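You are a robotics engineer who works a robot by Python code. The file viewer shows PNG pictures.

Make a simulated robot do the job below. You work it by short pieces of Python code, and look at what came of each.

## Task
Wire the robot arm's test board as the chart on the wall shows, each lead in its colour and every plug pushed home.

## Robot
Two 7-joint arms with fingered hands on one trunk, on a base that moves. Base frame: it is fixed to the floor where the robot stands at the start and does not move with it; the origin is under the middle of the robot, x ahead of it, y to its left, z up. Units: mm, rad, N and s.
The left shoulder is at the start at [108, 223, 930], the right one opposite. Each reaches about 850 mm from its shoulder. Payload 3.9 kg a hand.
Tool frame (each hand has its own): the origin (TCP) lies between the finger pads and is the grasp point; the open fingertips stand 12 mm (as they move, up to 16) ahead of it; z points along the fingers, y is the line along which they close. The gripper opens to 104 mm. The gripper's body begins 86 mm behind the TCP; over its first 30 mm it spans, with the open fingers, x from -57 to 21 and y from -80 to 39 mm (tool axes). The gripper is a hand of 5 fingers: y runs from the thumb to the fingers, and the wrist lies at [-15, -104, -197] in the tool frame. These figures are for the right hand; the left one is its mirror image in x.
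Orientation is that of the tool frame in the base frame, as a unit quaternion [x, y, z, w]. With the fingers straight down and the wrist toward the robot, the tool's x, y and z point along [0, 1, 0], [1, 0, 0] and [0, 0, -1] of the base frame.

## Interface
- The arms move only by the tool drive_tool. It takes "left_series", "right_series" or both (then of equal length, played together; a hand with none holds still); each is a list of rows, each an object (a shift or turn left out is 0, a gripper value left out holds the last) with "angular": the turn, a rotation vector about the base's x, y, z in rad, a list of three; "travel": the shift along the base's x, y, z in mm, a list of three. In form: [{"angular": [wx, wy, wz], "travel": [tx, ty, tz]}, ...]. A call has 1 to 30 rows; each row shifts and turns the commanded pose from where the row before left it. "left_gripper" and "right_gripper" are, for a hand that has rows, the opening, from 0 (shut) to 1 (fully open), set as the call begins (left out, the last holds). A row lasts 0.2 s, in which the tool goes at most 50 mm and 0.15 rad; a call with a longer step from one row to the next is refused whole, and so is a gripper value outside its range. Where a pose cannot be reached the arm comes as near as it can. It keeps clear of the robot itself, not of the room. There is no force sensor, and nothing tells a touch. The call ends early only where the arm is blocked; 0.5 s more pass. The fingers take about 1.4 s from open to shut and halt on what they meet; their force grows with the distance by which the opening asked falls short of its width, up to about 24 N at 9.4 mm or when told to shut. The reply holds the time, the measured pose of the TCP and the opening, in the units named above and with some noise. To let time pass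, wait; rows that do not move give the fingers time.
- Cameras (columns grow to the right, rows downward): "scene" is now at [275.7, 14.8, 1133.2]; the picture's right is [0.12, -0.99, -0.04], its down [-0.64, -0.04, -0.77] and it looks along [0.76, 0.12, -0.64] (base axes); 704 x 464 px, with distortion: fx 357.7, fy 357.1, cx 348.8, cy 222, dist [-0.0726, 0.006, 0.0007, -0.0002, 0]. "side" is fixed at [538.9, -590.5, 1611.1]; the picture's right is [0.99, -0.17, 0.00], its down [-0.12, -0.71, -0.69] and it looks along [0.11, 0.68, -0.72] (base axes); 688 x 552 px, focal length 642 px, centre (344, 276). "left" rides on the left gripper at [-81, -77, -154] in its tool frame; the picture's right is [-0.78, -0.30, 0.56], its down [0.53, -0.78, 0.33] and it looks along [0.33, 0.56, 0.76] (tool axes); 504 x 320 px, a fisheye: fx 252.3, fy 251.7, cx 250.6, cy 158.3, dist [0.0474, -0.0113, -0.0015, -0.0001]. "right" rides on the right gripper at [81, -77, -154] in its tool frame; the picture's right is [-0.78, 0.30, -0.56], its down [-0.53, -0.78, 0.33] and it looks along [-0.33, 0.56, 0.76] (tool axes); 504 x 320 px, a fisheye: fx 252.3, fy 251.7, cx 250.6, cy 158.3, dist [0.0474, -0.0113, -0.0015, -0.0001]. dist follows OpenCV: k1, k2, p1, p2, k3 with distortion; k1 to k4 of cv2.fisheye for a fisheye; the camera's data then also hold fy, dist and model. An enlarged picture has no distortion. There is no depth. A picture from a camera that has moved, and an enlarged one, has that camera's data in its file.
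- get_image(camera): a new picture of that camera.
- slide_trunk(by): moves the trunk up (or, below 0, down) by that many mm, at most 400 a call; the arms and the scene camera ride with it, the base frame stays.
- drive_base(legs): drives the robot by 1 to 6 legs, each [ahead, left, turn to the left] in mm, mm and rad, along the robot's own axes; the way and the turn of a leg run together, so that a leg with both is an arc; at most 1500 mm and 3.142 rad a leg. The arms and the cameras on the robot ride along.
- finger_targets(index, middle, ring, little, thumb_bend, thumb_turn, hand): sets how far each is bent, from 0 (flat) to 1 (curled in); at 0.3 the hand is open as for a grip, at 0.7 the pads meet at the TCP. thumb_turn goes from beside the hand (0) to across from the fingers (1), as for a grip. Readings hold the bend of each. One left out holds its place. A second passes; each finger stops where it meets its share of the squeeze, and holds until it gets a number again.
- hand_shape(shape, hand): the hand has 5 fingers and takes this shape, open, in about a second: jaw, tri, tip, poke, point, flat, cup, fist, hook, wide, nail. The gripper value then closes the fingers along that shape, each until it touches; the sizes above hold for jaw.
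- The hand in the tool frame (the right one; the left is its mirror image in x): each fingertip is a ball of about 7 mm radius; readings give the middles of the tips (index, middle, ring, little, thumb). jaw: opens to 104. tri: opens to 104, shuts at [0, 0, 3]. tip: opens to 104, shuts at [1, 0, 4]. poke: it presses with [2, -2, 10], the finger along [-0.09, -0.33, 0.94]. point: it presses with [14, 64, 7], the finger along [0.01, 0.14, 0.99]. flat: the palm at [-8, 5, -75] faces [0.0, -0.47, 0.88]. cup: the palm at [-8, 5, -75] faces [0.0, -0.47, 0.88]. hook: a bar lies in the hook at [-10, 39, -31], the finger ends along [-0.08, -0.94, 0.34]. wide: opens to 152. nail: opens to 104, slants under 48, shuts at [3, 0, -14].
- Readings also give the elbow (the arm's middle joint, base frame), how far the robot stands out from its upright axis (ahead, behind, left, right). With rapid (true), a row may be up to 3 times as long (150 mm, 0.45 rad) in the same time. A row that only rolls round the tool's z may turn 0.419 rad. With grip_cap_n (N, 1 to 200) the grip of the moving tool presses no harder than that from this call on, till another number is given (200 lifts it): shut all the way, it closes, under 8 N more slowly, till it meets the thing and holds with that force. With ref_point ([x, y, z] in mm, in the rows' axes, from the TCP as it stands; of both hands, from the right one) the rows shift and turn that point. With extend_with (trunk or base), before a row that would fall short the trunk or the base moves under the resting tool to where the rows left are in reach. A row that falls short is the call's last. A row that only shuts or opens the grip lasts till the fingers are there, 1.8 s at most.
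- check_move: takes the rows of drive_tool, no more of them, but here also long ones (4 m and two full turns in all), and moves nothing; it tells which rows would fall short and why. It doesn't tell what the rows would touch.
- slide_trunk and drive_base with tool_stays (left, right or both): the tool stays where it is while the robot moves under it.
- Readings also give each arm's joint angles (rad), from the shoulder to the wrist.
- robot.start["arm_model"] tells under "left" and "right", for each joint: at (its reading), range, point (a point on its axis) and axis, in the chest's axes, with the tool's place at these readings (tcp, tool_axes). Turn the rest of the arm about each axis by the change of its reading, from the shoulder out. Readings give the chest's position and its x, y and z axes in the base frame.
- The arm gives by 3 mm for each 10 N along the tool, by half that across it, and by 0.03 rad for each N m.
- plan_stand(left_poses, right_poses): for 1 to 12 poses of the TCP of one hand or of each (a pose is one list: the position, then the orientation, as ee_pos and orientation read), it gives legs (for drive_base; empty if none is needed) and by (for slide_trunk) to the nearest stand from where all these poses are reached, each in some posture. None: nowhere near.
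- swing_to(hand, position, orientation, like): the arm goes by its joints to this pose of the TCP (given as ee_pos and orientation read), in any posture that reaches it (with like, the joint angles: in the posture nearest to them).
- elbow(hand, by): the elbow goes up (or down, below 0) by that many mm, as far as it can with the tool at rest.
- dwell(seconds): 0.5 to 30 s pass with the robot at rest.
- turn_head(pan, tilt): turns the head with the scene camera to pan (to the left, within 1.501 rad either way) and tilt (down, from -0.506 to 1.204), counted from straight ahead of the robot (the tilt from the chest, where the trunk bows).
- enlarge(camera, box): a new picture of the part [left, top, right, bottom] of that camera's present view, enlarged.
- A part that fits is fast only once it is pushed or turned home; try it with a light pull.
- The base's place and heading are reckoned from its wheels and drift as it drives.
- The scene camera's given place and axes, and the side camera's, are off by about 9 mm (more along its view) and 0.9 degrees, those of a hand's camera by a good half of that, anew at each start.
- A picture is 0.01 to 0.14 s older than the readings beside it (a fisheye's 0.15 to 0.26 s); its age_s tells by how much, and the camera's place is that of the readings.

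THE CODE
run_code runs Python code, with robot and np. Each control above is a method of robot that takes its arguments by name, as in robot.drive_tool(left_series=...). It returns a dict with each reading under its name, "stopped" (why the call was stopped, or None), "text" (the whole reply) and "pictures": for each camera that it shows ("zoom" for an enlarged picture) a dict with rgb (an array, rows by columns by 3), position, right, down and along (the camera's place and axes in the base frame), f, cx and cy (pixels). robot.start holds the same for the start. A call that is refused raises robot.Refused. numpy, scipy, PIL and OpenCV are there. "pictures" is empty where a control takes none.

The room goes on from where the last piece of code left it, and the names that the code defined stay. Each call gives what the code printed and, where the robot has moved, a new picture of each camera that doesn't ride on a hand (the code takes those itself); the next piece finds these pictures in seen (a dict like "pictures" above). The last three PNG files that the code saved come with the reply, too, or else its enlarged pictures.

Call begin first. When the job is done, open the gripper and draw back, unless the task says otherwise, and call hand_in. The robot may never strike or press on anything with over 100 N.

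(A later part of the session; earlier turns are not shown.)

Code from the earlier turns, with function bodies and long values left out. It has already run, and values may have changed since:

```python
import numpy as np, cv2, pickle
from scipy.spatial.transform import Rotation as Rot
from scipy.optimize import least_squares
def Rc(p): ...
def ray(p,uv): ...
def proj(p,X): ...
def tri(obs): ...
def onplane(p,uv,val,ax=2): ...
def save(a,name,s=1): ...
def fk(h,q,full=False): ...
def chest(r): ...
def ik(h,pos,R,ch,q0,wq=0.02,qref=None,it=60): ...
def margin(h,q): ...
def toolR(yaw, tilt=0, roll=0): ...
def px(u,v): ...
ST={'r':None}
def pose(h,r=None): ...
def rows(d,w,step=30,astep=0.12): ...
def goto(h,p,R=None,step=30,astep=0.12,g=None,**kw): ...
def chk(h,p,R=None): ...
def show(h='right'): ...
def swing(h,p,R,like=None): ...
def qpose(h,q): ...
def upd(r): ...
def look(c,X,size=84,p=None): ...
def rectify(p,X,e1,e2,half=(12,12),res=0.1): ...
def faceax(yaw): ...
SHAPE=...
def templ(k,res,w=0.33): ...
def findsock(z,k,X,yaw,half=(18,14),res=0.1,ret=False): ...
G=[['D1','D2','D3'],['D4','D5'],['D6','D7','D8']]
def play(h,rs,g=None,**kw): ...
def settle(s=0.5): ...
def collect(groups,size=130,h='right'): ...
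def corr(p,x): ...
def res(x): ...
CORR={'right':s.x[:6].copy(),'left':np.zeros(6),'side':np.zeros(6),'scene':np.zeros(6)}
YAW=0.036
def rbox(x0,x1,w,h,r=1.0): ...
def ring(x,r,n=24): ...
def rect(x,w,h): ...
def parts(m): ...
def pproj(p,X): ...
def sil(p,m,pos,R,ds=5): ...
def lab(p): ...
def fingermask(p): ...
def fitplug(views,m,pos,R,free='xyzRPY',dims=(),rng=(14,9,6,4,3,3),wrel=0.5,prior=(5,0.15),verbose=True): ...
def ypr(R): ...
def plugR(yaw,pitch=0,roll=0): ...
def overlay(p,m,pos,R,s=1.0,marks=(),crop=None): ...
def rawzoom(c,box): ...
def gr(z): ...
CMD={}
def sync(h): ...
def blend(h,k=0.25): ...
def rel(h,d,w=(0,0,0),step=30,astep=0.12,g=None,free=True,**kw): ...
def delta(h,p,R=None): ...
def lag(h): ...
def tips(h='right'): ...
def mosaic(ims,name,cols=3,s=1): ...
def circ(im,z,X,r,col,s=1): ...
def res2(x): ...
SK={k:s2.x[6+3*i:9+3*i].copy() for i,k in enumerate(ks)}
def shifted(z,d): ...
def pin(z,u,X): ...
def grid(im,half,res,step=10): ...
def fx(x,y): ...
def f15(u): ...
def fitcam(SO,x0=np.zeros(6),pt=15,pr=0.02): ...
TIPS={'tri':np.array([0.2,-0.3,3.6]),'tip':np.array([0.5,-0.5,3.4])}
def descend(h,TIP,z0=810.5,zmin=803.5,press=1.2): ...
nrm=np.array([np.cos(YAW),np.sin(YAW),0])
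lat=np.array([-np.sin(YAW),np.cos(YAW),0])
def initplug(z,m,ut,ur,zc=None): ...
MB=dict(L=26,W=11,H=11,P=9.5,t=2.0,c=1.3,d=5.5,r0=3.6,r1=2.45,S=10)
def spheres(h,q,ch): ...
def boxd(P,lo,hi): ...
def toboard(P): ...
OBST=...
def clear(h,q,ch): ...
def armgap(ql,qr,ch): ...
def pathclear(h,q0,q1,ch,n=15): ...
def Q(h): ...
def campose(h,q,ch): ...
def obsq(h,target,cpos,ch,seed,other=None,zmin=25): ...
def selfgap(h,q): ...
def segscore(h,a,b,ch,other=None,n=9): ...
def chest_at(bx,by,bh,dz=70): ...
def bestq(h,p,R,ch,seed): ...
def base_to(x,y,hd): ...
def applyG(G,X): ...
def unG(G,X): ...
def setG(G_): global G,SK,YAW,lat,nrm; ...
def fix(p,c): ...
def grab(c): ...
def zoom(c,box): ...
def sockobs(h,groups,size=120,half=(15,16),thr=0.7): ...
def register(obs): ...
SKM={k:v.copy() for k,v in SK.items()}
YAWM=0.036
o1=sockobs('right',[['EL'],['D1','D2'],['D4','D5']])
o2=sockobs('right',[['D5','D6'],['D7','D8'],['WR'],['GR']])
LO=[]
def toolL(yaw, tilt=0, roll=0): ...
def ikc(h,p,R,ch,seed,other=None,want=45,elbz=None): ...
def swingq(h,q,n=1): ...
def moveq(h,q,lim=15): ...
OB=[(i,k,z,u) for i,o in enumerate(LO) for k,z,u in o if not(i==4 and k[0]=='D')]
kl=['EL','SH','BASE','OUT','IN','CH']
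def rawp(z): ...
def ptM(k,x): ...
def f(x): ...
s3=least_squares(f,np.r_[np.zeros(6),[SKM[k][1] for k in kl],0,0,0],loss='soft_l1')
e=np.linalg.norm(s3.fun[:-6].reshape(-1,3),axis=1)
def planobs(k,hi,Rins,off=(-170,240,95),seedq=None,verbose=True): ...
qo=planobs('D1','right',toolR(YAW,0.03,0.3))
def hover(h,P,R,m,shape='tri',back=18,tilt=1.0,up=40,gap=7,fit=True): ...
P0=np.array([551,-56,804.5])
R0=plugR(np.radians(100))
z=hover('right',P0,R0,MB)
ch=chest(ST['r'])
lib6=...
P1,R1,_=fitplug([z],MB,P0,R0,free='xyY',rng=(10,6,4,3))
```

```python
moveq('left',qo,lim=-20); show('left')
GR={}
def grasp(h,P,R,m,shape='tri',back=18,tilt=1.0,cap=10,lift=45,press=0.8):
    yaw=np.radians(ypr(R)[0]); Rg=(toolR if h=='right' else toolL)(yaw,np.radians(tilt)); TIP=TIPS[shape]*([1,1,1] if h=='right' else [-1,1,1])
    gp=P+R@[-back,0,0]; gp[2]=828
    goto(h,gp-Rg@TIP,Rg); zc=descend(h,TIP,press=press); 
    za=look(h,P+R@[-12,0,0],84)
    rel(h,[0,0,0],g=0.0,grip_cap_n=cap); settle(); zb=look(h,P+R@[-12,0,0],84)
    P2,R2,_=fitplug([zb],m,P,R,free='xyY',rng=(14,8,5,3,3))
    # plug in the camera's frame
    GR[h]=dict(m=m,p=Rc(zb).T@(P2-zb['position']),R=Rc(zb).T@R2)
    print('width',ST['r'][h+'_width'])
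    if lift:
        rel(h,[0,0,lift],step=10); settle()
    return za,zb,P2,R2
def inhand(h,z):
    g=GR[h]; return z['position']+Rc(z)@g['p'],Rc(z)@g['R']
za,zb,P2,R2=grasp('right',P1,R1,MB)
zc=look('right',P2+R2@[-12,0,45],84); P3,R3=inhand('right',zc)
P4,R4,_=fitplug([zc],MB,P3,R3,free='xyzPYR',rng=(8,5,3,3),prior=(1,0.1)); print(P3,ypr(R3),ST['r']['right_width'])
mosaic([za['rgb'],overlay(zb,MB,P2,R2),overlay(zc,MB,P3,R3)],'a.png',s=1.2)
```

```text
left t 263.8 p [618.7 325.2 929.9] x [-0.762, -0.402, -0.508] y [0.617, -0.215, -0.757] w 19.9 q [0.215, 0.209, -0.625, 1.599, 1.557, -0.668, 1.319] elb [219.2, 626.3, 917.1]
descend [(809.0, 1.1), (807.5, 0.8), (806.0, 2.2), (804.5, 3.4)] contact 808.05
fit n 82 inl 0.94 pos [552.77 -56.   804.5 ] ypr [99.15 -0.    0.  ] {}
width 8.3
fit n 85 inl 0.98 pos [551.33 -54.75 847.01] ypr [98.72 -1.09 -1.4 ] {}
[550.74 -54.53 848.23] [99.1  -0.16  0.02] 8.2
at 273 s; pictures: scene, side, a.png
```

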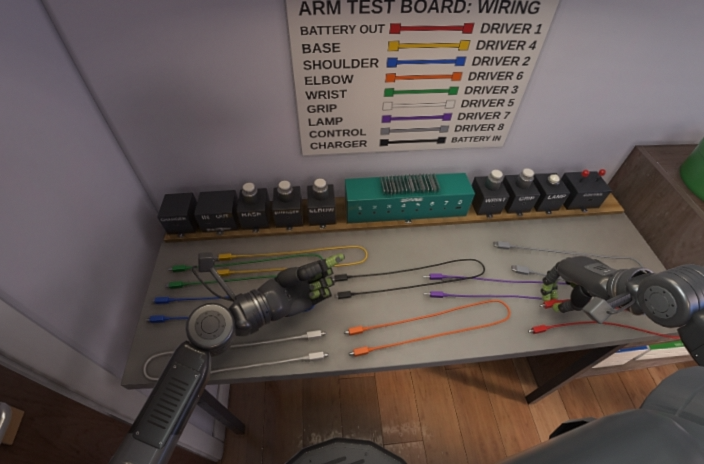

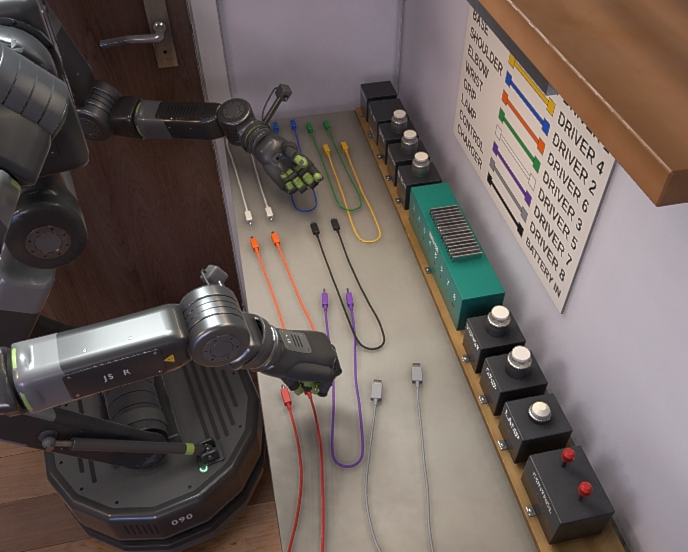

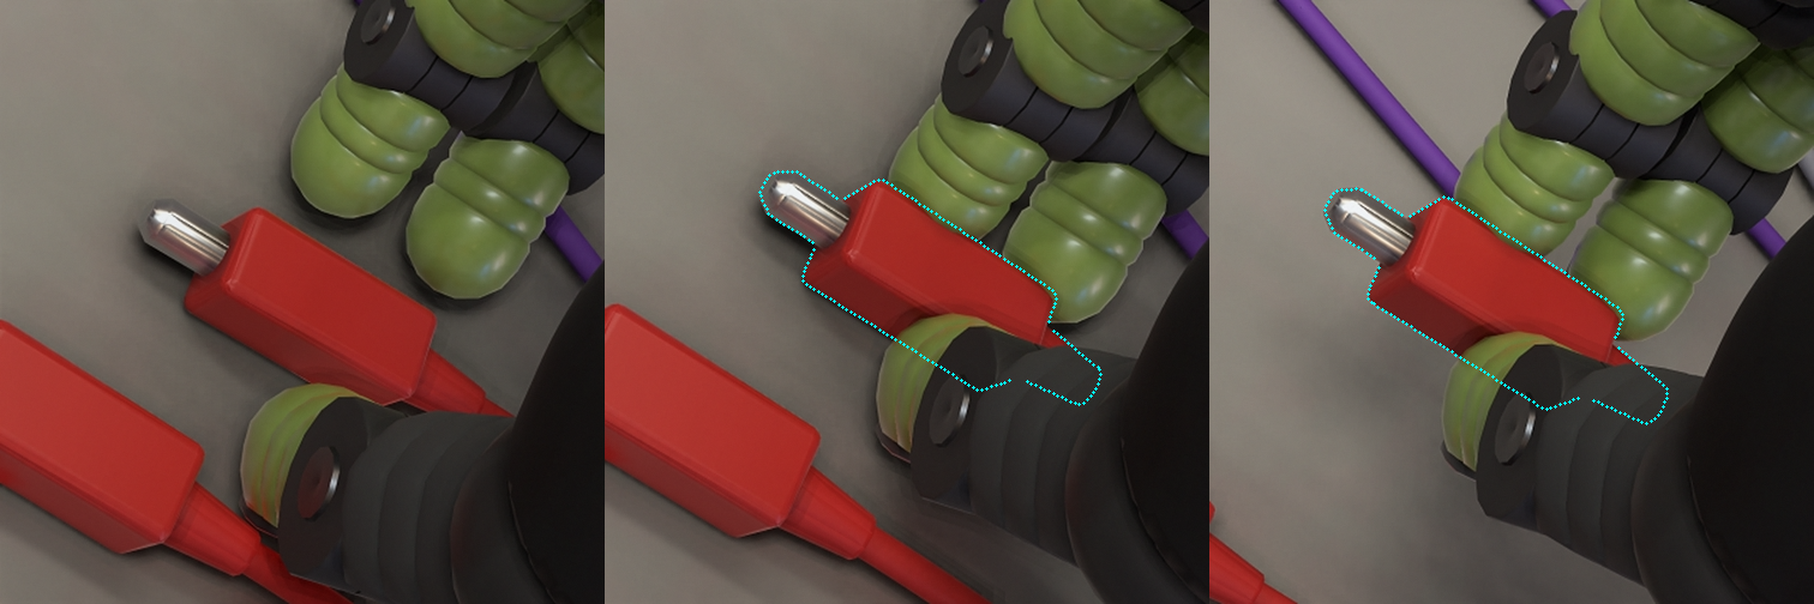

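```python
def simpath(h,wps):
    ch=chest(ST['r']); q=Q(h); o=Q('right' if h=='left' else 'left'); p0,R0=CMD[h]; out=[]; rs=[]
    for p,R in wps:
        w=Rot.from_matrix(R@R0.T).as_rotvec(); g=1e9; cl=(1e9,'')
        rs+=rows(np.array(p)-p0,w,80,0.3)
        for s in np.linspace(0.2,1,5):
            q,e,_=ik(h,p0+(np.array(p)-p0)*s,Rot.from_rotvec(w*s).as_matrix()@R0,ch,q)
            g=min(g,armgap(q,o,ch) if h=='left' else armgap(o,q,ch))
            P,r=spheres(h,q,ch); B=toboard(P); keep=np.r_[0:10,15]
            for k,v in OBST.items(): cl=min(cl,(round(float((boxd(B[keep],*v)-r[keep]).min())),k))
        out.append((round(g),cl,round(e,1))); p0,R0=np.array(p),R
    t=robot.check_move(**{h+'_series':rs[:30]})['text'].split('\n'); t=[l for l in t if 'fingertips' not in l]
    print(out,q,t); return t==['every row is in reach'] and min(o_[0] for o_ in out)>10 and min(o_[1][0] for o_ in out)>-5
def via(h,wps,step=30,astep=0.12):
    rs=[]; p0,R0=CMD[h]
    for p,R in wps: rs+=rows(np.array(p)-p0,Rot.from_matrix(R@R0.T).as_rotvec(),step,astep); p0,R0=np.array(p,float),R
    r=play(h,rs); CMD[h]=[p0,R0]
    if not blend(h): sync(h); raise RuntimeError('pose not reached')
Rins=toolR(YAW,0.02,0.25)
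wps=[([580,0,900],toolR(np.radians(85),0.02)),([690,160,900],toolR(np.radians(45),0.02,0.1)),(SK['D1']-nrm*70+[0,0,8],Rins)]
if simpath('right',wps):
    via('right',wps); settle(); show()
    z=look('right',CMD['right'][0]+nrm*8,84); P3,R3=inhand('right',z); zo=look('left',SK['D1']-nrm*35,110)
    P4,R4,_=fitplug([z],MB,P3,R3,free='xyzPYR',rng=(10,6,4,3),prior=(1,0.1)); print(P3,ypr(R3))
    mosaic([overlay(z,MB,P4,R4),overlay(zo,MB,P4,R4,marks=[SK['D1']])],'a.png',s=1.4)
```

```text
[(249, (117, 'table'), np.float64(0.0)), (111, (119, 'table'), np.float64(0.0)), (48, (64, 'boxes'), np.float64(0.0))] [ 0.95  0.39 -1.05  1.35  0.71 -1.97  2.51] ['every row is in reach']
right t 278.1 p [726.2 265.2 853.2] x [0.999, 0.03, 0.016] y [0.033, -0.97, -0.242] w 8.1 q [0.925, 0.393, -1.011, 1.37, 0.674, -1.997, 2.489] elb [533.7, 69.2, 1049.3]
fit n 109 inl 0.96 pos [744.12 267.77 843.05] ypr [ 1.61 -0.48 10.5 ] {}
[744.21 267.09 844.86] [ 0.54 -0.42 14.21]
at 278 s; pictures: scene, side, a.png
```

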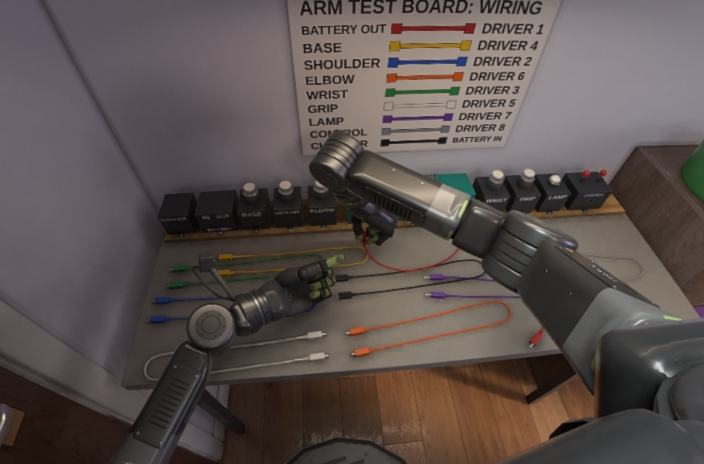

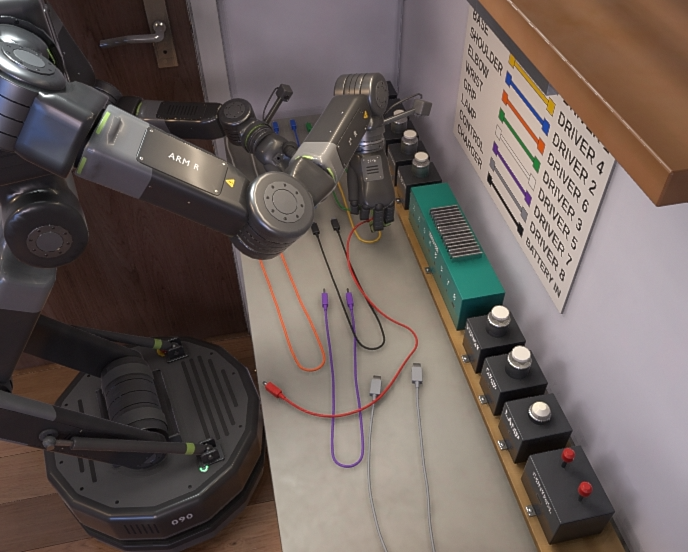

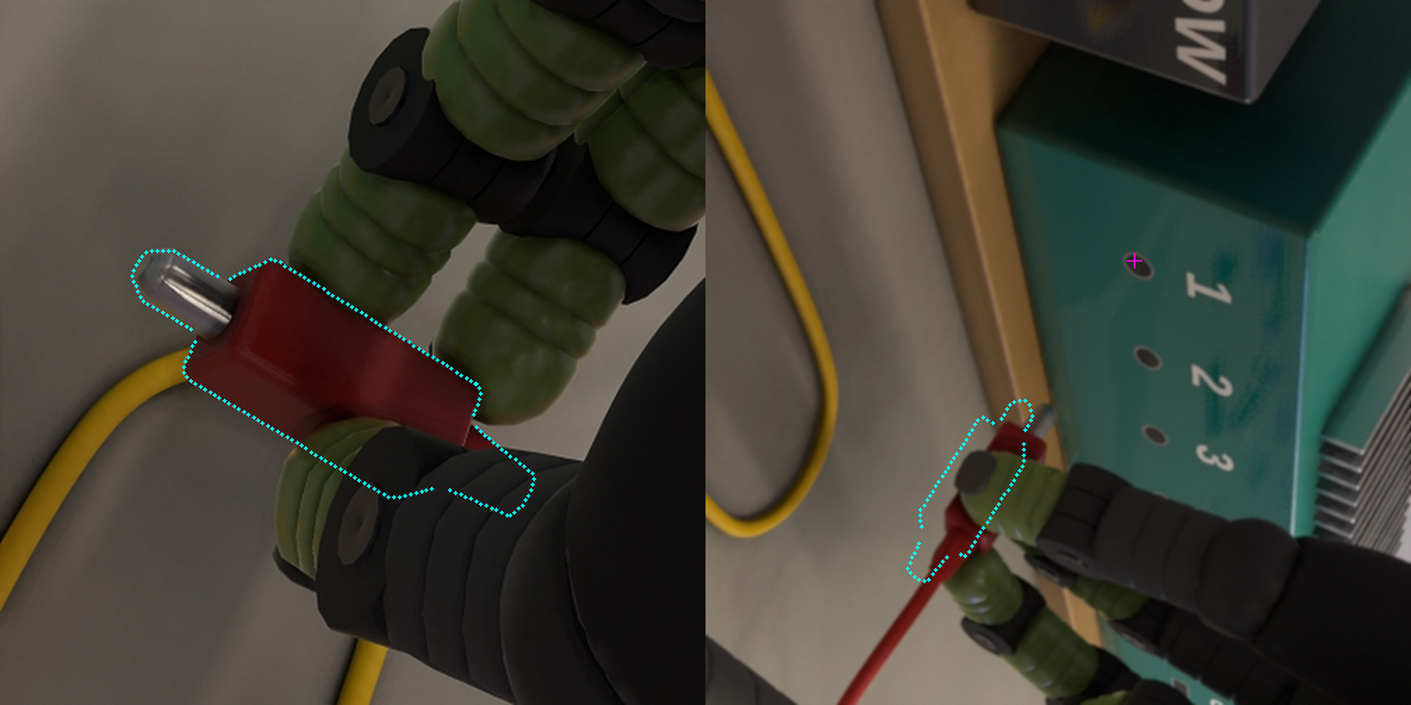

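```python
lib6=lib6.replace("                C.append((p,i,a,b,t,pt+n*tt[j],n,","""                if m.get('hue') is not None and i!=1:
                    qi=(pt+n*(tt[j]-2.5)).round().astype(int); qo=(pt+n*(tt[j]+3.5)).round().astype(int); hm=huemask(p,m['hue'])
                    if not hm[np.clip(qi[1],0,Hh-1),np.clip(qi[0],0,Ww-1)] or hm[np.clip(qo[1],0,Hh-1),np.clip(qo[0],0,Ww-1)]: continue
                C.append((p,i,a,b,t,pt+n*tt[j],n,""")
lib6+='''
def huemask(p,hue):
    k='hm%d'%hue
    if k not in p:
        h=cv2.cvtColor(cv2.GaussianBlur(p['rgb'],(0,0),0.8),cv2.COLOR_RGB2HSV).astype(int); dh=abs((h[...,0]-hue+90)%180-90)
        p[k]=(dh<=10)&(h[...,1]>(135 if hue<35 else 85))
    return p[k]
def upview(z,X,half=22,px=600):
    o=np.array(z['position']); al=np.array(X)-o; D=np.linalg.norm(al); al/=D; rt=np.cross(al,[0,0,1.]); rt/=np.linalg.norm(rt); dn=np.cross(al,rt)
    res=2*half/(px-1); im=rectify(z,X,rt,dn,(half,half),res)
    return dict(rgb=im,position=o,right=rt,down=dn,along=al,f=D/res,cx=(im.shape[1]-1)/2,cy=(im.shape[0]-1)/2)
def bright(im):
    k=min(2.5,200/np.percentile(im,98)); return np.clip(im*k,0,255).astype(np.uint8)
'''
open('/workdir/lib6.py','w').write(lib6); exec(lib6)
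HUE=dict(red=0,orange=9,yellow=22,green=66,blue=112,purple=136)
GR['right']['m']=dict(MB,hue=0)
def bd(v): v=np.array(v); return np.array([v@nrm,v@lat,v[2]])
def measure(h,k,pinsock=True,rng=(16,10,6,4,3),init=None,img=True,half=24):
    ho='left' if h=='right' else 'right'; m=GR[h]['m']; settle()
    z=look(h,CMD[h][0]+nrm*8+[0,0,-6],84); P,R=inhand(h,z); tip=P+R@[m['P'],0,0]
    mid=(P+SK[k])/2; zo=look(ho,mid,84); sc_=0
    if pinsock:
        u,sc_,Ps=findsock(zo,k,SK[k],YAW,half=(12,10),res=0.1)
        if sc_>0.5: zp=pin(zo,u,SK[k]); GR['sh']=zp['position']-zo['position']; GR['su']=(u-[zo['cx'],zo['cy']])/zo['f']
    if not(pinsock and sc_>0.5):
        zp=pin(zo,GR['su']*zo['f']+[zo['cx'],zo['cy']],SK[k])
    P,R,_=fitplug([z],m,P,R,free='xyPY',rng=(10,6,4),verbose=False,prior=(2,0.1))
    if init is not None:
        X,_=tri([(z,proj(z,P+R@[m['P'],0,0])),(zp,init(zp))]); P=X-R@[m['P'],0,0]
    P,R,_=fitplug([z,zp],m,P,R,free='xyzPYR',rng=rng,prior=(5,0.15),verbose=False)
    GR[h].update(p=Rc(z).T@(P-z['position']),R=Rc(z).T@R,P=P,Rw=R,z=z,zo=zp)
    e=bd(P+R@[m['P'],0,0]-SK[k]); a=ypr(R)-[np.degrees(YAW),0,0]
    print('sock',round(sc_,2),'tip-sock',e,'ypr',a,'w',ST['r'][h+'_width'],'lag',bd(lag(h)))
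    if img:
        v=upview(zp,mid,max(half,np.linalg.norm(P-SK[k])*0.6),640); v['rgb']=bright(v['rgb']); zz=dict(z,rgb=bright(z['rgb']))
        tip=P+R@[m['P'],0,0]
        mosaic([overlay(zz,m,P,R,1.27),overlay(v,m,P,R,marks=[SK[k],tip-nrm*e[0]])],'a.png')
    return e,a
r=upd(robot.elbow(hand='right',by=70)); show()
e,a=measure('right','D1')
```

```text
right t 279.3 p [728.  266.6 853.4] x [0.999, 0.03, 0.02] y [0.034, -0.968, -0.248] w 7.4 q [1.203, 0.482, -1.478, 1.377, 1.068, -1.772, 2.686] elb [565.6, 57.0, 1118.9]
sock 0.84 tip-sock [-43.37   3.7    1.66] ypr [ 1.2   1.04 10.81] w 6.9 lag [0.8  0.97 0.17]
at 280 s; pictures: scene, side, a.png
```

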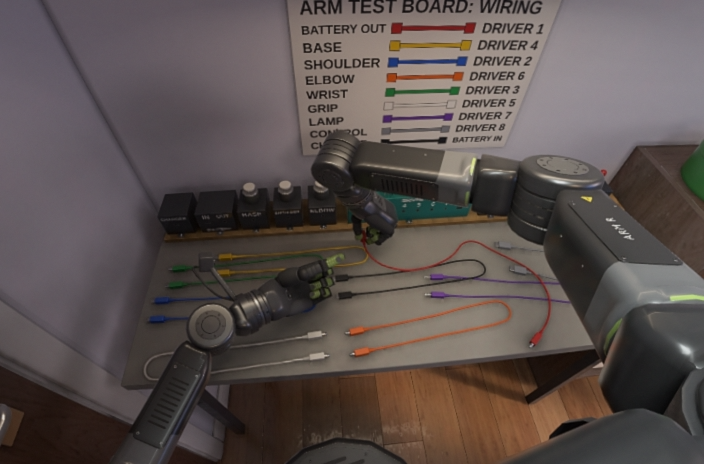

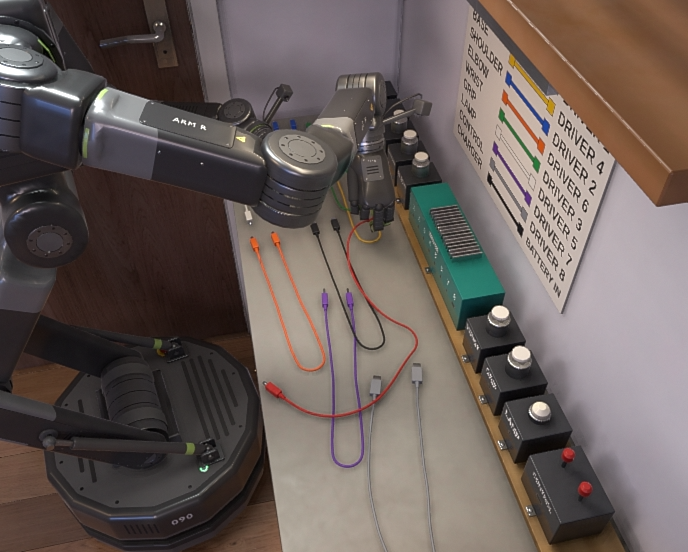

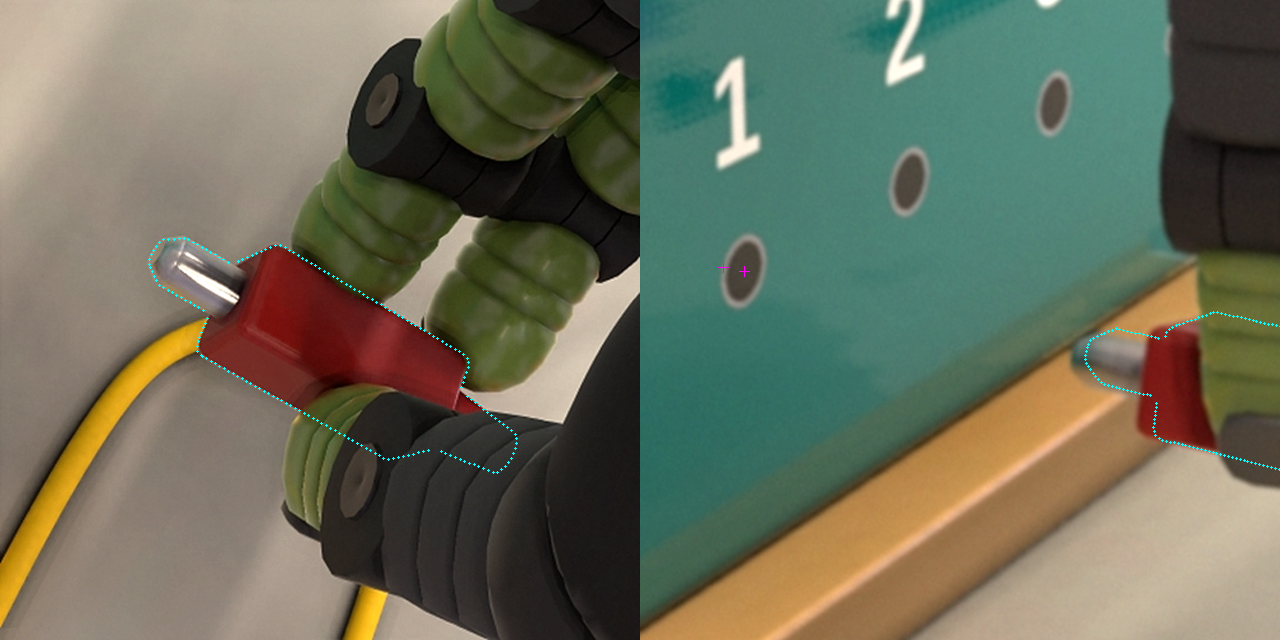

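```python
def closest(o1,p1,o2,p2):
    d1=(p1-o1)/np.linalg.norm(p1-o1); d2=(p2-o2)/np.linalg.norm(p2-o2); t=np.linalg.lstsq(np.c_[d1,-d2],o2-o1,rcond=None)[0]; return o1+t[0]*d1,o2+t[1]*d2
def measure(h,k,pinsock=True,rng=(16,10,6,4,3),init=None,img=True,half=20):
    ho='left' if h=='right' else 'right'; m=GR[h]['m']; settle()
    z=look(h,CMD[h][0]+nrm*8+[0,0,-6],84); P,R=inhand(h,z)
    mid=(P+SK[k])/2; zo=look(ho,mid,84); sc_=0
    if pinsock:
        u,sc_,Ps=findsock(zo,k,SK[k],YAW,half=(12,10),res=0.1)
        if sc_>0.55: GR['su']=(u-[zo['cx'],zo['cy']])/zo['f']
    zp=pin(zo,GR['su']*zo['f']+[zo['cx'],zo['cy']],SK[k])
    P,R,_=fitplug([z],m,P,R,free='xyPY',rng=(10,6,4,3),verbose=False,prior=(2,0.05))
    Po=P.copy() if init is None else onplane(zp,init(zp),(P+R@[m['P'],0,0])[1],1)-R@[m['P'],0,0]
    Po,_,_=fitplug([zp],m,Po,R,free='xz',rng=rng,verbose=False,wpin=0.6)
    A,B=closest(zp['position'],Po,z['position'],P); zs_=shifted(z,A-B)
    P,R,_=fitplug([zs_,zp],m,A,R,free='xyzPYR',rng=(4,3,3),prior=(1,0.06),verbose=False,wpin=0.6)
    GR[h].update(p=Rc(z).T@(P-zs_['position']),R=Rc(z).T@R,P=P,Rw=R,z=zs_,zo=zp)
    e=bd(P+R@[m['P'],0,0]-SK[k]); a=ypr(R)-[np.degrees(YAW),0,0]
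    print('sock',round(sc_,2),'tip-sock',e,'ypr',a,'miss',bd(A-B),'w',ST['r'][h+'_width'],'lag',bd(lag(h)),'depth',GR[h]['p'][2].round(1))
    if img:
        v=upview(zp,mid,max(half,np.linalg.norm(P-SK[k])*0.7),640); v['rgb']=bright(v['rgb']); zz=dict(zs_,rgb=bright(z['rgb']))
        tip=P+R@[m['P'],0,0]
        mosaic([overlay(zz,m,P,R,1.27),overlay(v,m,P,R,marks=[SK[k],tip-nrm*e[0]])],'a.png')
    return e,a
def mv(h,dx=0,dy=0,dz=0,w=(0,0,0),**kw): return rel(h,nrm*dx+lat*dy+np.array([0,0,dz]),w,free=False,**kw)
e,a=measure('right','D1',img=False)
mv('right',-e[0]-6,-e[1],-e[2],step=10)
e,a=measure('right','D1')
```

```text
sock 0.84 tip-sock [-42.2    4.6    1.57] ypr [ 0.93  0.06 10.14] miss [ 1.08  0.81 -0.54] w 6.9 lag [0.8  0.97 0.17] depth 189.5
sock 0.82 tip-sock [-6.29 -0.22  0.53] ypr [2.96 2.17 9.95] miss [ 0.69  0.61 -0.36] w 9.1 lag [-0.15  0.64  0.04] depth 187.5
at 282 s; pictures: scene, side, a.png
```

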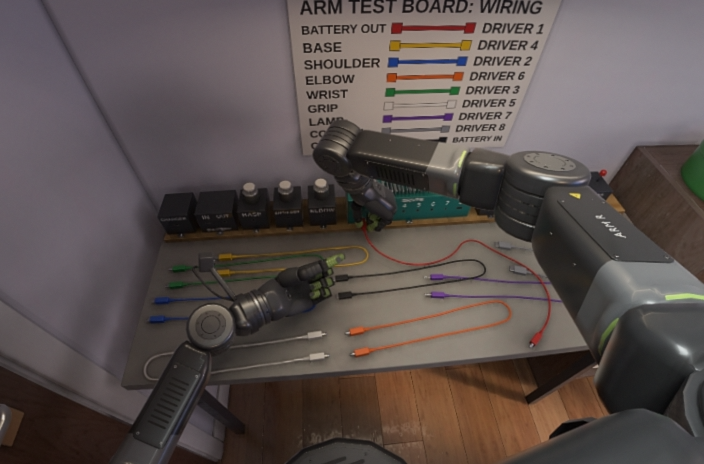

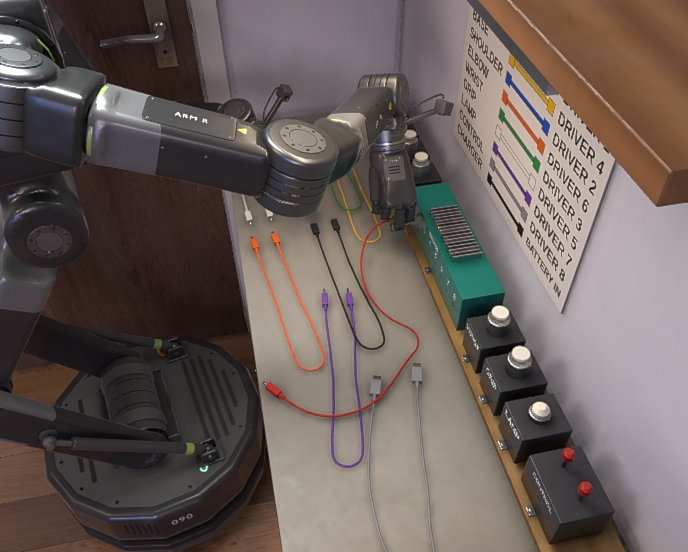

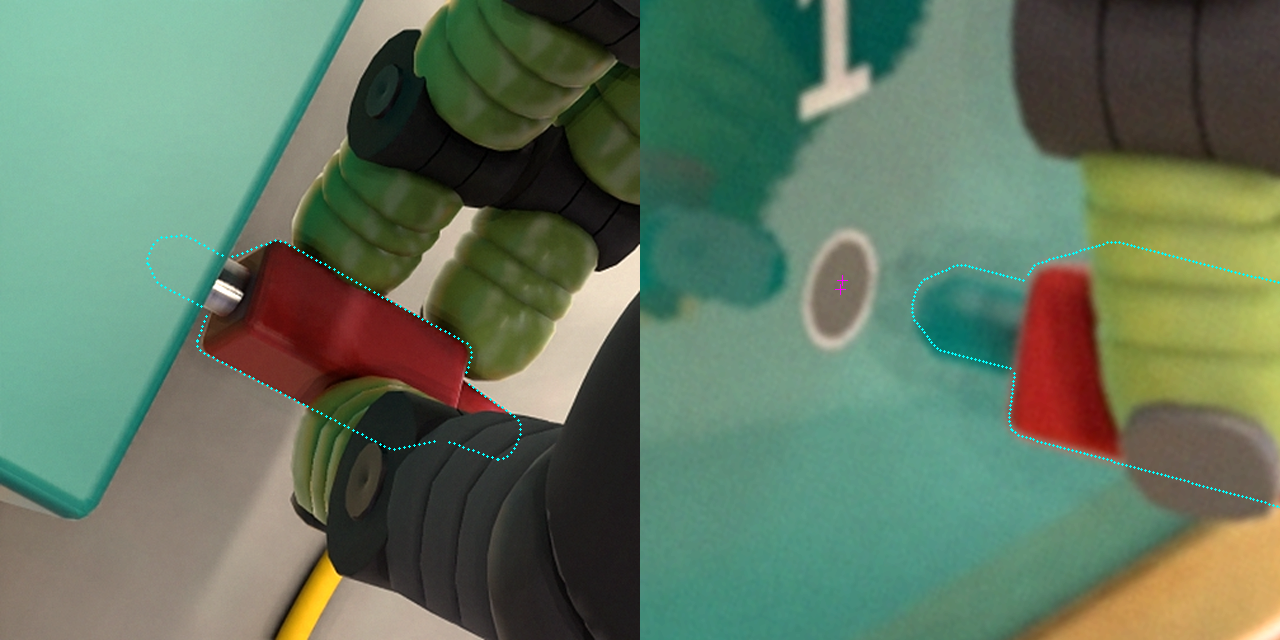

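```python
def obsview(h,k,half=16,px=470,off=-6):
    ho='left' if h=='right' else 'right'; zo=look(ho,SK[k]+nrm*off,84); zp=pin(zo,GR['su']*zo['f']+[zo['cx'],zo['cy']],SK[k])
    v=upview(zp,SK[k]+nrm*off,half,px); v['rgb']=bright(v['rgb']); return v
ims=[]
mv('right',4.5,0.5,-0.1,g=0.0,grip_cap_n=18); settle(); print(bd(lag('right'))); ims.append(overlay(obsview('right','D1'),None,0,0,marks=[SK['D1']]))
for d in (3,2.5,2.5):
    mv('right',d); settle(); print(bd(lag('right')),ST['r']['right_width']); ims.append(overlay(obsview('right','D1'),None,0,0,marks=[SK['D1']]))
    if bd(lag('right'))[0]<-2.5: break
mosaic(ims,'a.png',cols=4)
```

```text
[ 0.24 -0.32 -1.06]
[ 0.56  0.37 -0.26] 6.8
[-0.69  1.94 -1.16] 7.2
[-2.    1.6   0.14] 7.7
at 287 s; pictures: scene, side, a.png
```

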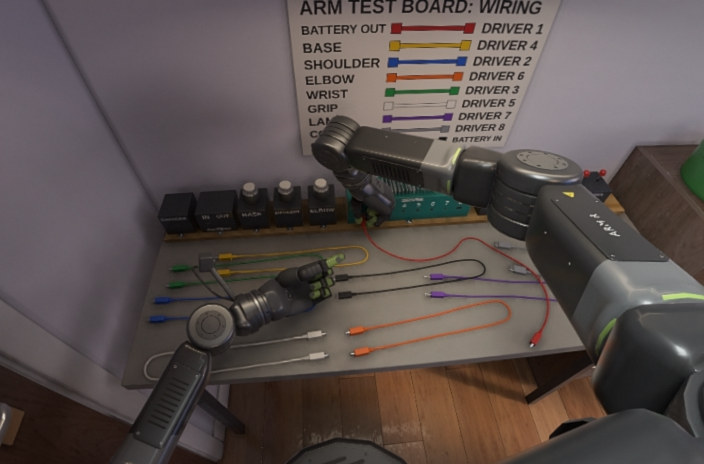

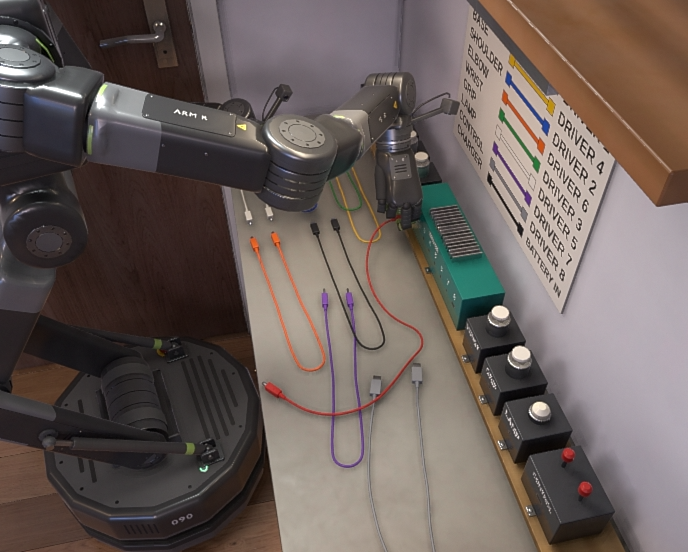

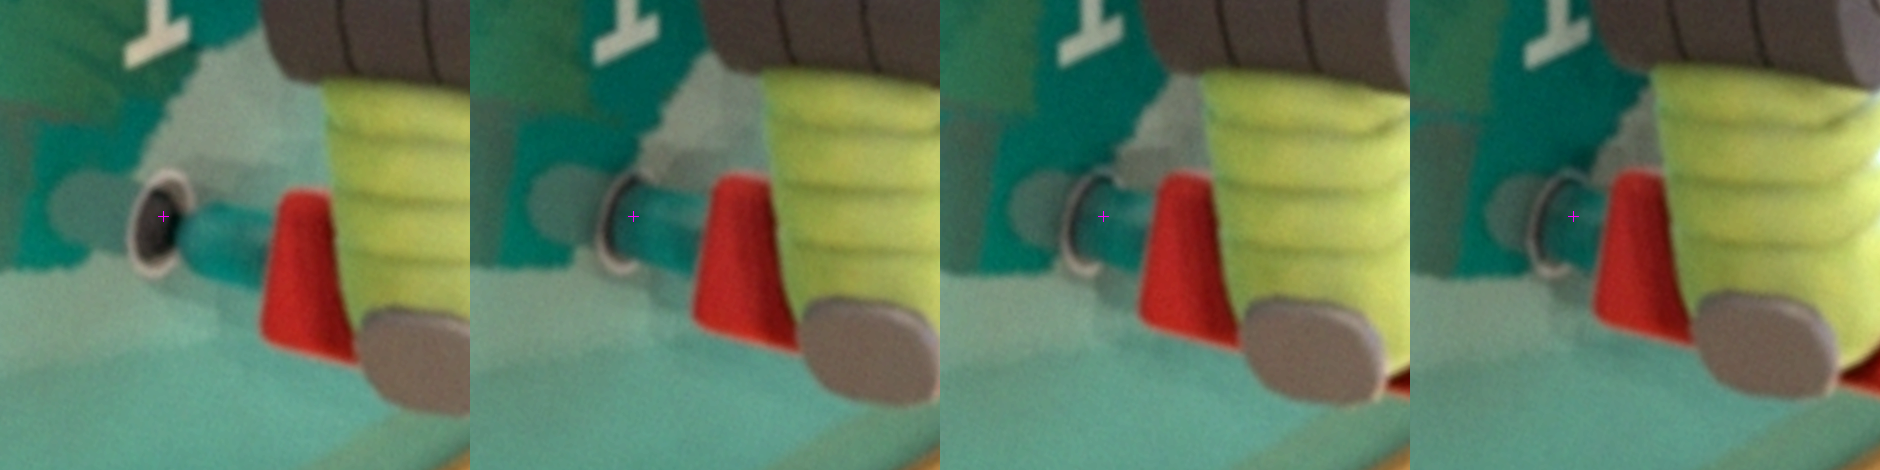

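```python
def gapview(h,k,g0,half=16,px=470):
    ho='left' if h=='right' else 'right'; m=GR[h]['m']; zo=look(ho,SK[k]-nrm*6,84); zp=pin(zo,GR['su']*zo['f']+[zo['cx'],zo['cy']],SK[k])
    hh=SHAPE.get(k,('r',3.8)); u,sc_,_=findsock(zp,k,SK[k],YAW,half=(hh[1]+3.5,hh[-1]+3),res=0.1)
    if sc_>0.3: zp=pin(zp,u,SK[k]); GR['su']=(u-[zo['cx'],zo['cy']])/zo['f']
    R=GR[h]['Rw']; P,_,_=fitplug([zp],m,SK[k]-nrm*g0,R,free='xz',rng=(14,9,5,3),wpin=0.0,verbose=False)
    v=upview(zp,SK[k]-nrm*6,half,px); v['rgb']=bright(v['rgb']); e=bd(P-SK[k])
    print('  gap %.1f dz %.1f sock %.2f'%(-e[0],e[2],sc_),'lag',bd(lag(h)),'w',ST['r'][h+'_width'])
    return -e[0],overlay(v,m,P,R,marks=[SK[k]])
ims=[]; g,im=gapview('right','D1',6.2); ims.append(im)
for d in (2,2,2):
    mv('right',d); settle(); g,im=gapview('right','D1',g-1); ims.append(im)
    if bd(lag('right'))[0]<-4.5: break
mosaic(ims,'a.png',cols=4)
```

```text
gap 5.3 dz 0.1 sock 0.09 lag [-2.    1.6   0.14] w 7.7
  gap 4.6 dz 0.1 sock 0.10 lag [-3.89  1.89 -0.36] w 7.9
  gap 3.6 dz -0.2 sock 0.17 lag [-4.12  0.74 -0.26] w 8.1
  gap 0.3 dz -0.1 sock 0.19 lag [-3.78  1.96 -0.36] w 8.1
at 290 s; pictures: scene, side, a.png
```

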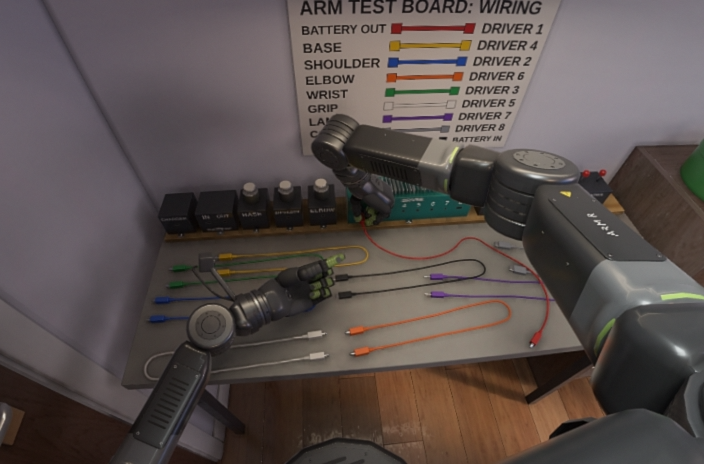

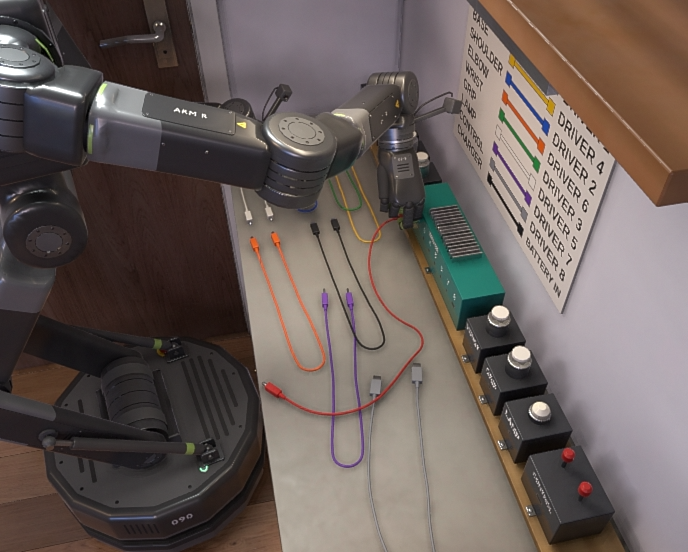

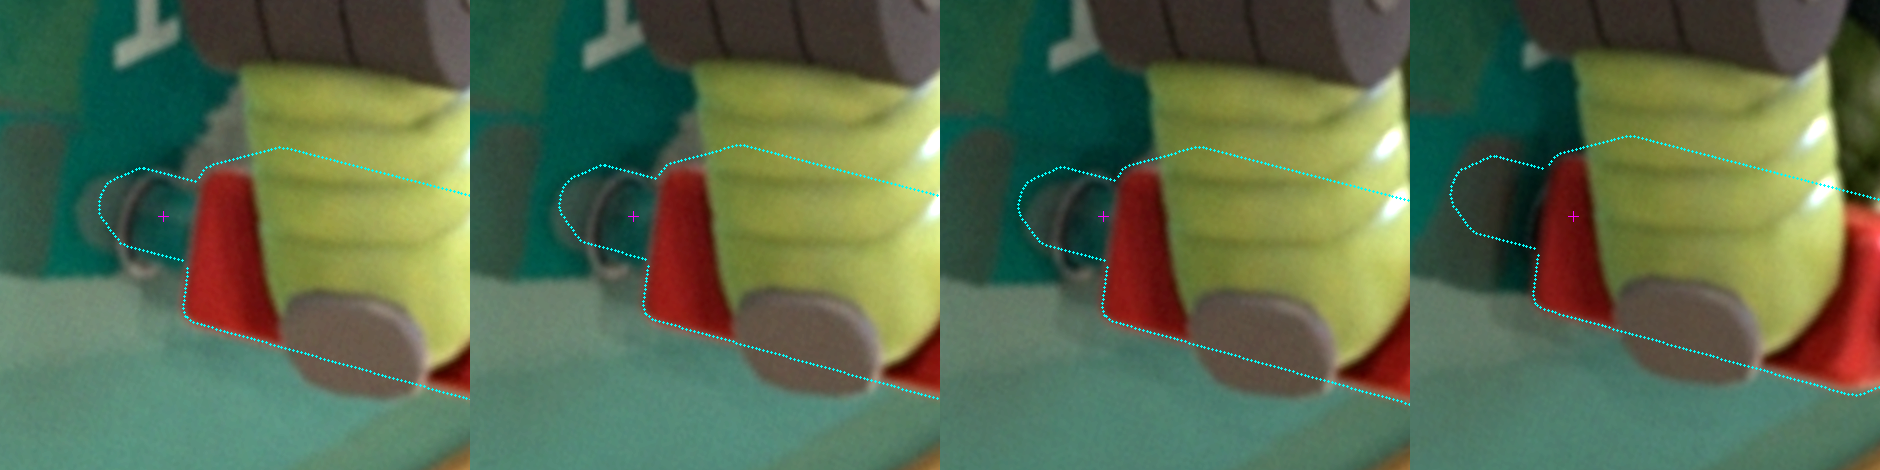

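```python
ims=[]
mv('right',1.5); settle(); g,im=gapview('right','D1',0.3); ims.append(im)
mv('right',-5.5); settle(); g,im=gapview('right','D1',0.3); ims.append(im)
mv('right',-2.5); settle(); g,im=gapview('right','D1',0.3); ims.append(im)
mv('right',2.0)
rel('right',[0,0,0],g=17/104,grip_cap_n=8); settle()
up=-CMD['right'][1][:,2]
rel('right',up*35-nrm*6,step=8); rel('right',-nrm*60+[0,0,20]); settle()
g,im=gapview('right','D1',0.3); ims.append(im)
zs_=look('side',SK['D1'],115)
ims.append(upview(zs_,SK['D1']-nrm*8,22,470)['rgb'])
mosaic(ims,'a.png',cols=4)
```

```text
gap -1.0 dz -0.5 sock 0.17 lag [-4.82  0.75  0.24] w 7.8
  gap 0.3 dz 0.5 sock 0.16 lag [0.41 1.56 0.04] w 7.8
  gap 0.5 dz 0.7 sock 0.19 lag [1.43 2.4  0.14] w 7.9
  gap 0.3 dz 0.4 sock 0.28 lag [0.44 0.54 1.22] w 17.6
at 299 s; pictures: scene, side, a.png
```

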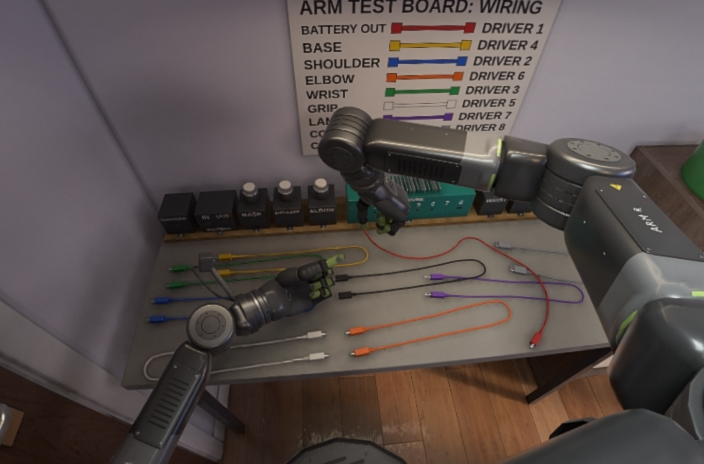

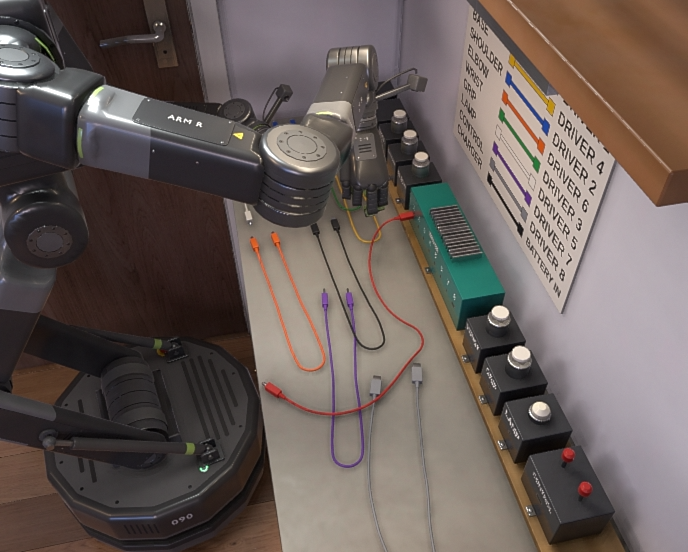

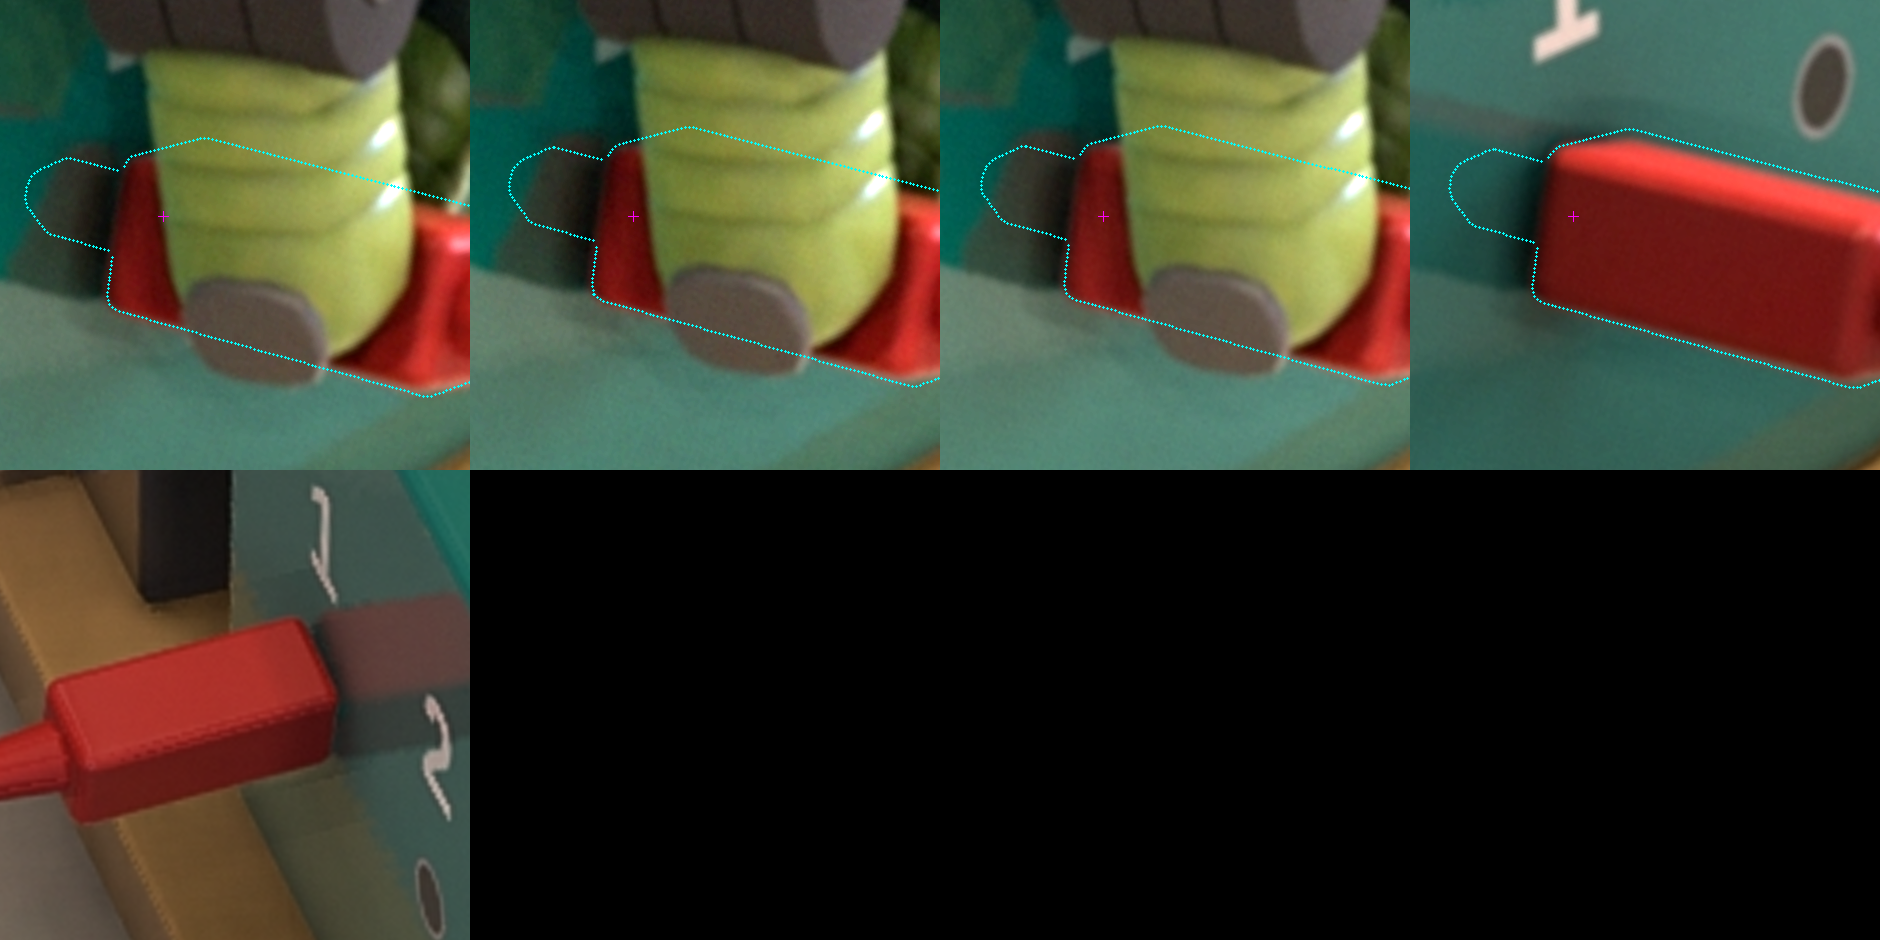

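```python
PIT=0.005
seedsL=[[1.2,0.5,-1.4,1.2,0.9,-1.6,2.4],[1.4,0.6,-1.8,1.2,-2.0,1.4,-0.3],[1.4,0.8,-1.8,1.2,-1.5,1.4,0.6],[1.0,0.8,-1.0,1.2,0.9,-1.4,-2.6]]
def tryL(p,R,ch):
    out=[]
    for s in seedsL:
        q,e=ikc('left',np.array(p,float),R,ch,s)
        if e<1.5: out.append((round(float(margin('left',q).min()),2),round(float(clear('left',q,ch)[0])),q.round(1).tolist()))
    return max(out) if out else None
for st in [(200,200,-0.3),(200,260,0.0)]:
    ch=chest_at(*st); print(st)
    for n,p,hd in [('or',[525,290,830],90),('blk',[660,310,830],90),('yel',[680,560,830],90),('yel60',[680,560,830],55),('mid',[650,450,830],45),('m2',[700,200,830],20),('CH',SK['CH']-nrm*20,2),('OUT',SK['OUT']-nrm*20,2),('EL',SK['EL']-nrm*20,2)]:
        print('  ',n,tryL(p,toolL(np.radians(hd),0.02),ch))
```

```text
(200, 200, -0.3)
   or (0.65, 8, [1.3, 0.7, -1.8, 1.8, -1.2, 1.4, 1.2])
   blk (0.51, 8, [1.4, 0.6, -2.0, 1.2, 2.1, -1.5, -2.4])
   yel (0.38, 8, [1.4, 1.0, -2.0, 1.0, -1.2, 1.6, 0.3])
   yel60 (0.38, 8, [1.4, 1.0, -2.0, 1.3, -1.5, 1.6, -0.0])
   mid (0.39, 8, [1.5, 0.8, -2.1, 1.5, -1.5, 1.6, 0.2])
   m2 (0.3, 8, [1.4, 0.1, -2.1, 0.9, -1.4, 1.7, -0.1])
   CH (0.29, -4, [1.6, 1.1, -2.3, 1.2, 1.2, -1.3, 2.3])
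   OUT (0.52, -4, [1.4, 1.0, -2.0, 1.3, 1.1, -1.5, 2.4])
   EL (0.41, -4, [1.5, 0.5, -2.1, 1.2, -1.8, 1.6, -0.5])
(200, 260, 0.0)
   or (0.59, 8, [1.4, 0.2, -1.9, 1.4, 2.0, -1.4, -2.1])
   blk (0.27, 8, [1.3, -0.1, -2.0, 0.5, 2.1, -1.7, -2.6])
   yel (0.26, 8, [1.4, 0.3, -2.0, 0.6, -1.1, 1.7, 0.2])
   yel60 (0.32, 8, [1.4, 0.4, -2.1, 0.9, -1.4, 1.7, -0.1])
   mid (0.34, 8, [1.5, 0.2, -2.1, 1.1, -1.4, 1.7, 0.1])
   m2 None
   CH (0.37, -4, [1.1, 0.6, -1.2, 0.9, 0.6, -1.6, 2.0])
   OUT (0.51, -4, [1.4, 0.4, -2.0, 1.0, 1.2, -1.5, 2.3])
   EL (0.14, -4, [1.3, -0.3, -2.0, 0.3, 1.3, -1.6, 2.3])
at 299 s; pictures: none, as the robot has not moved
```

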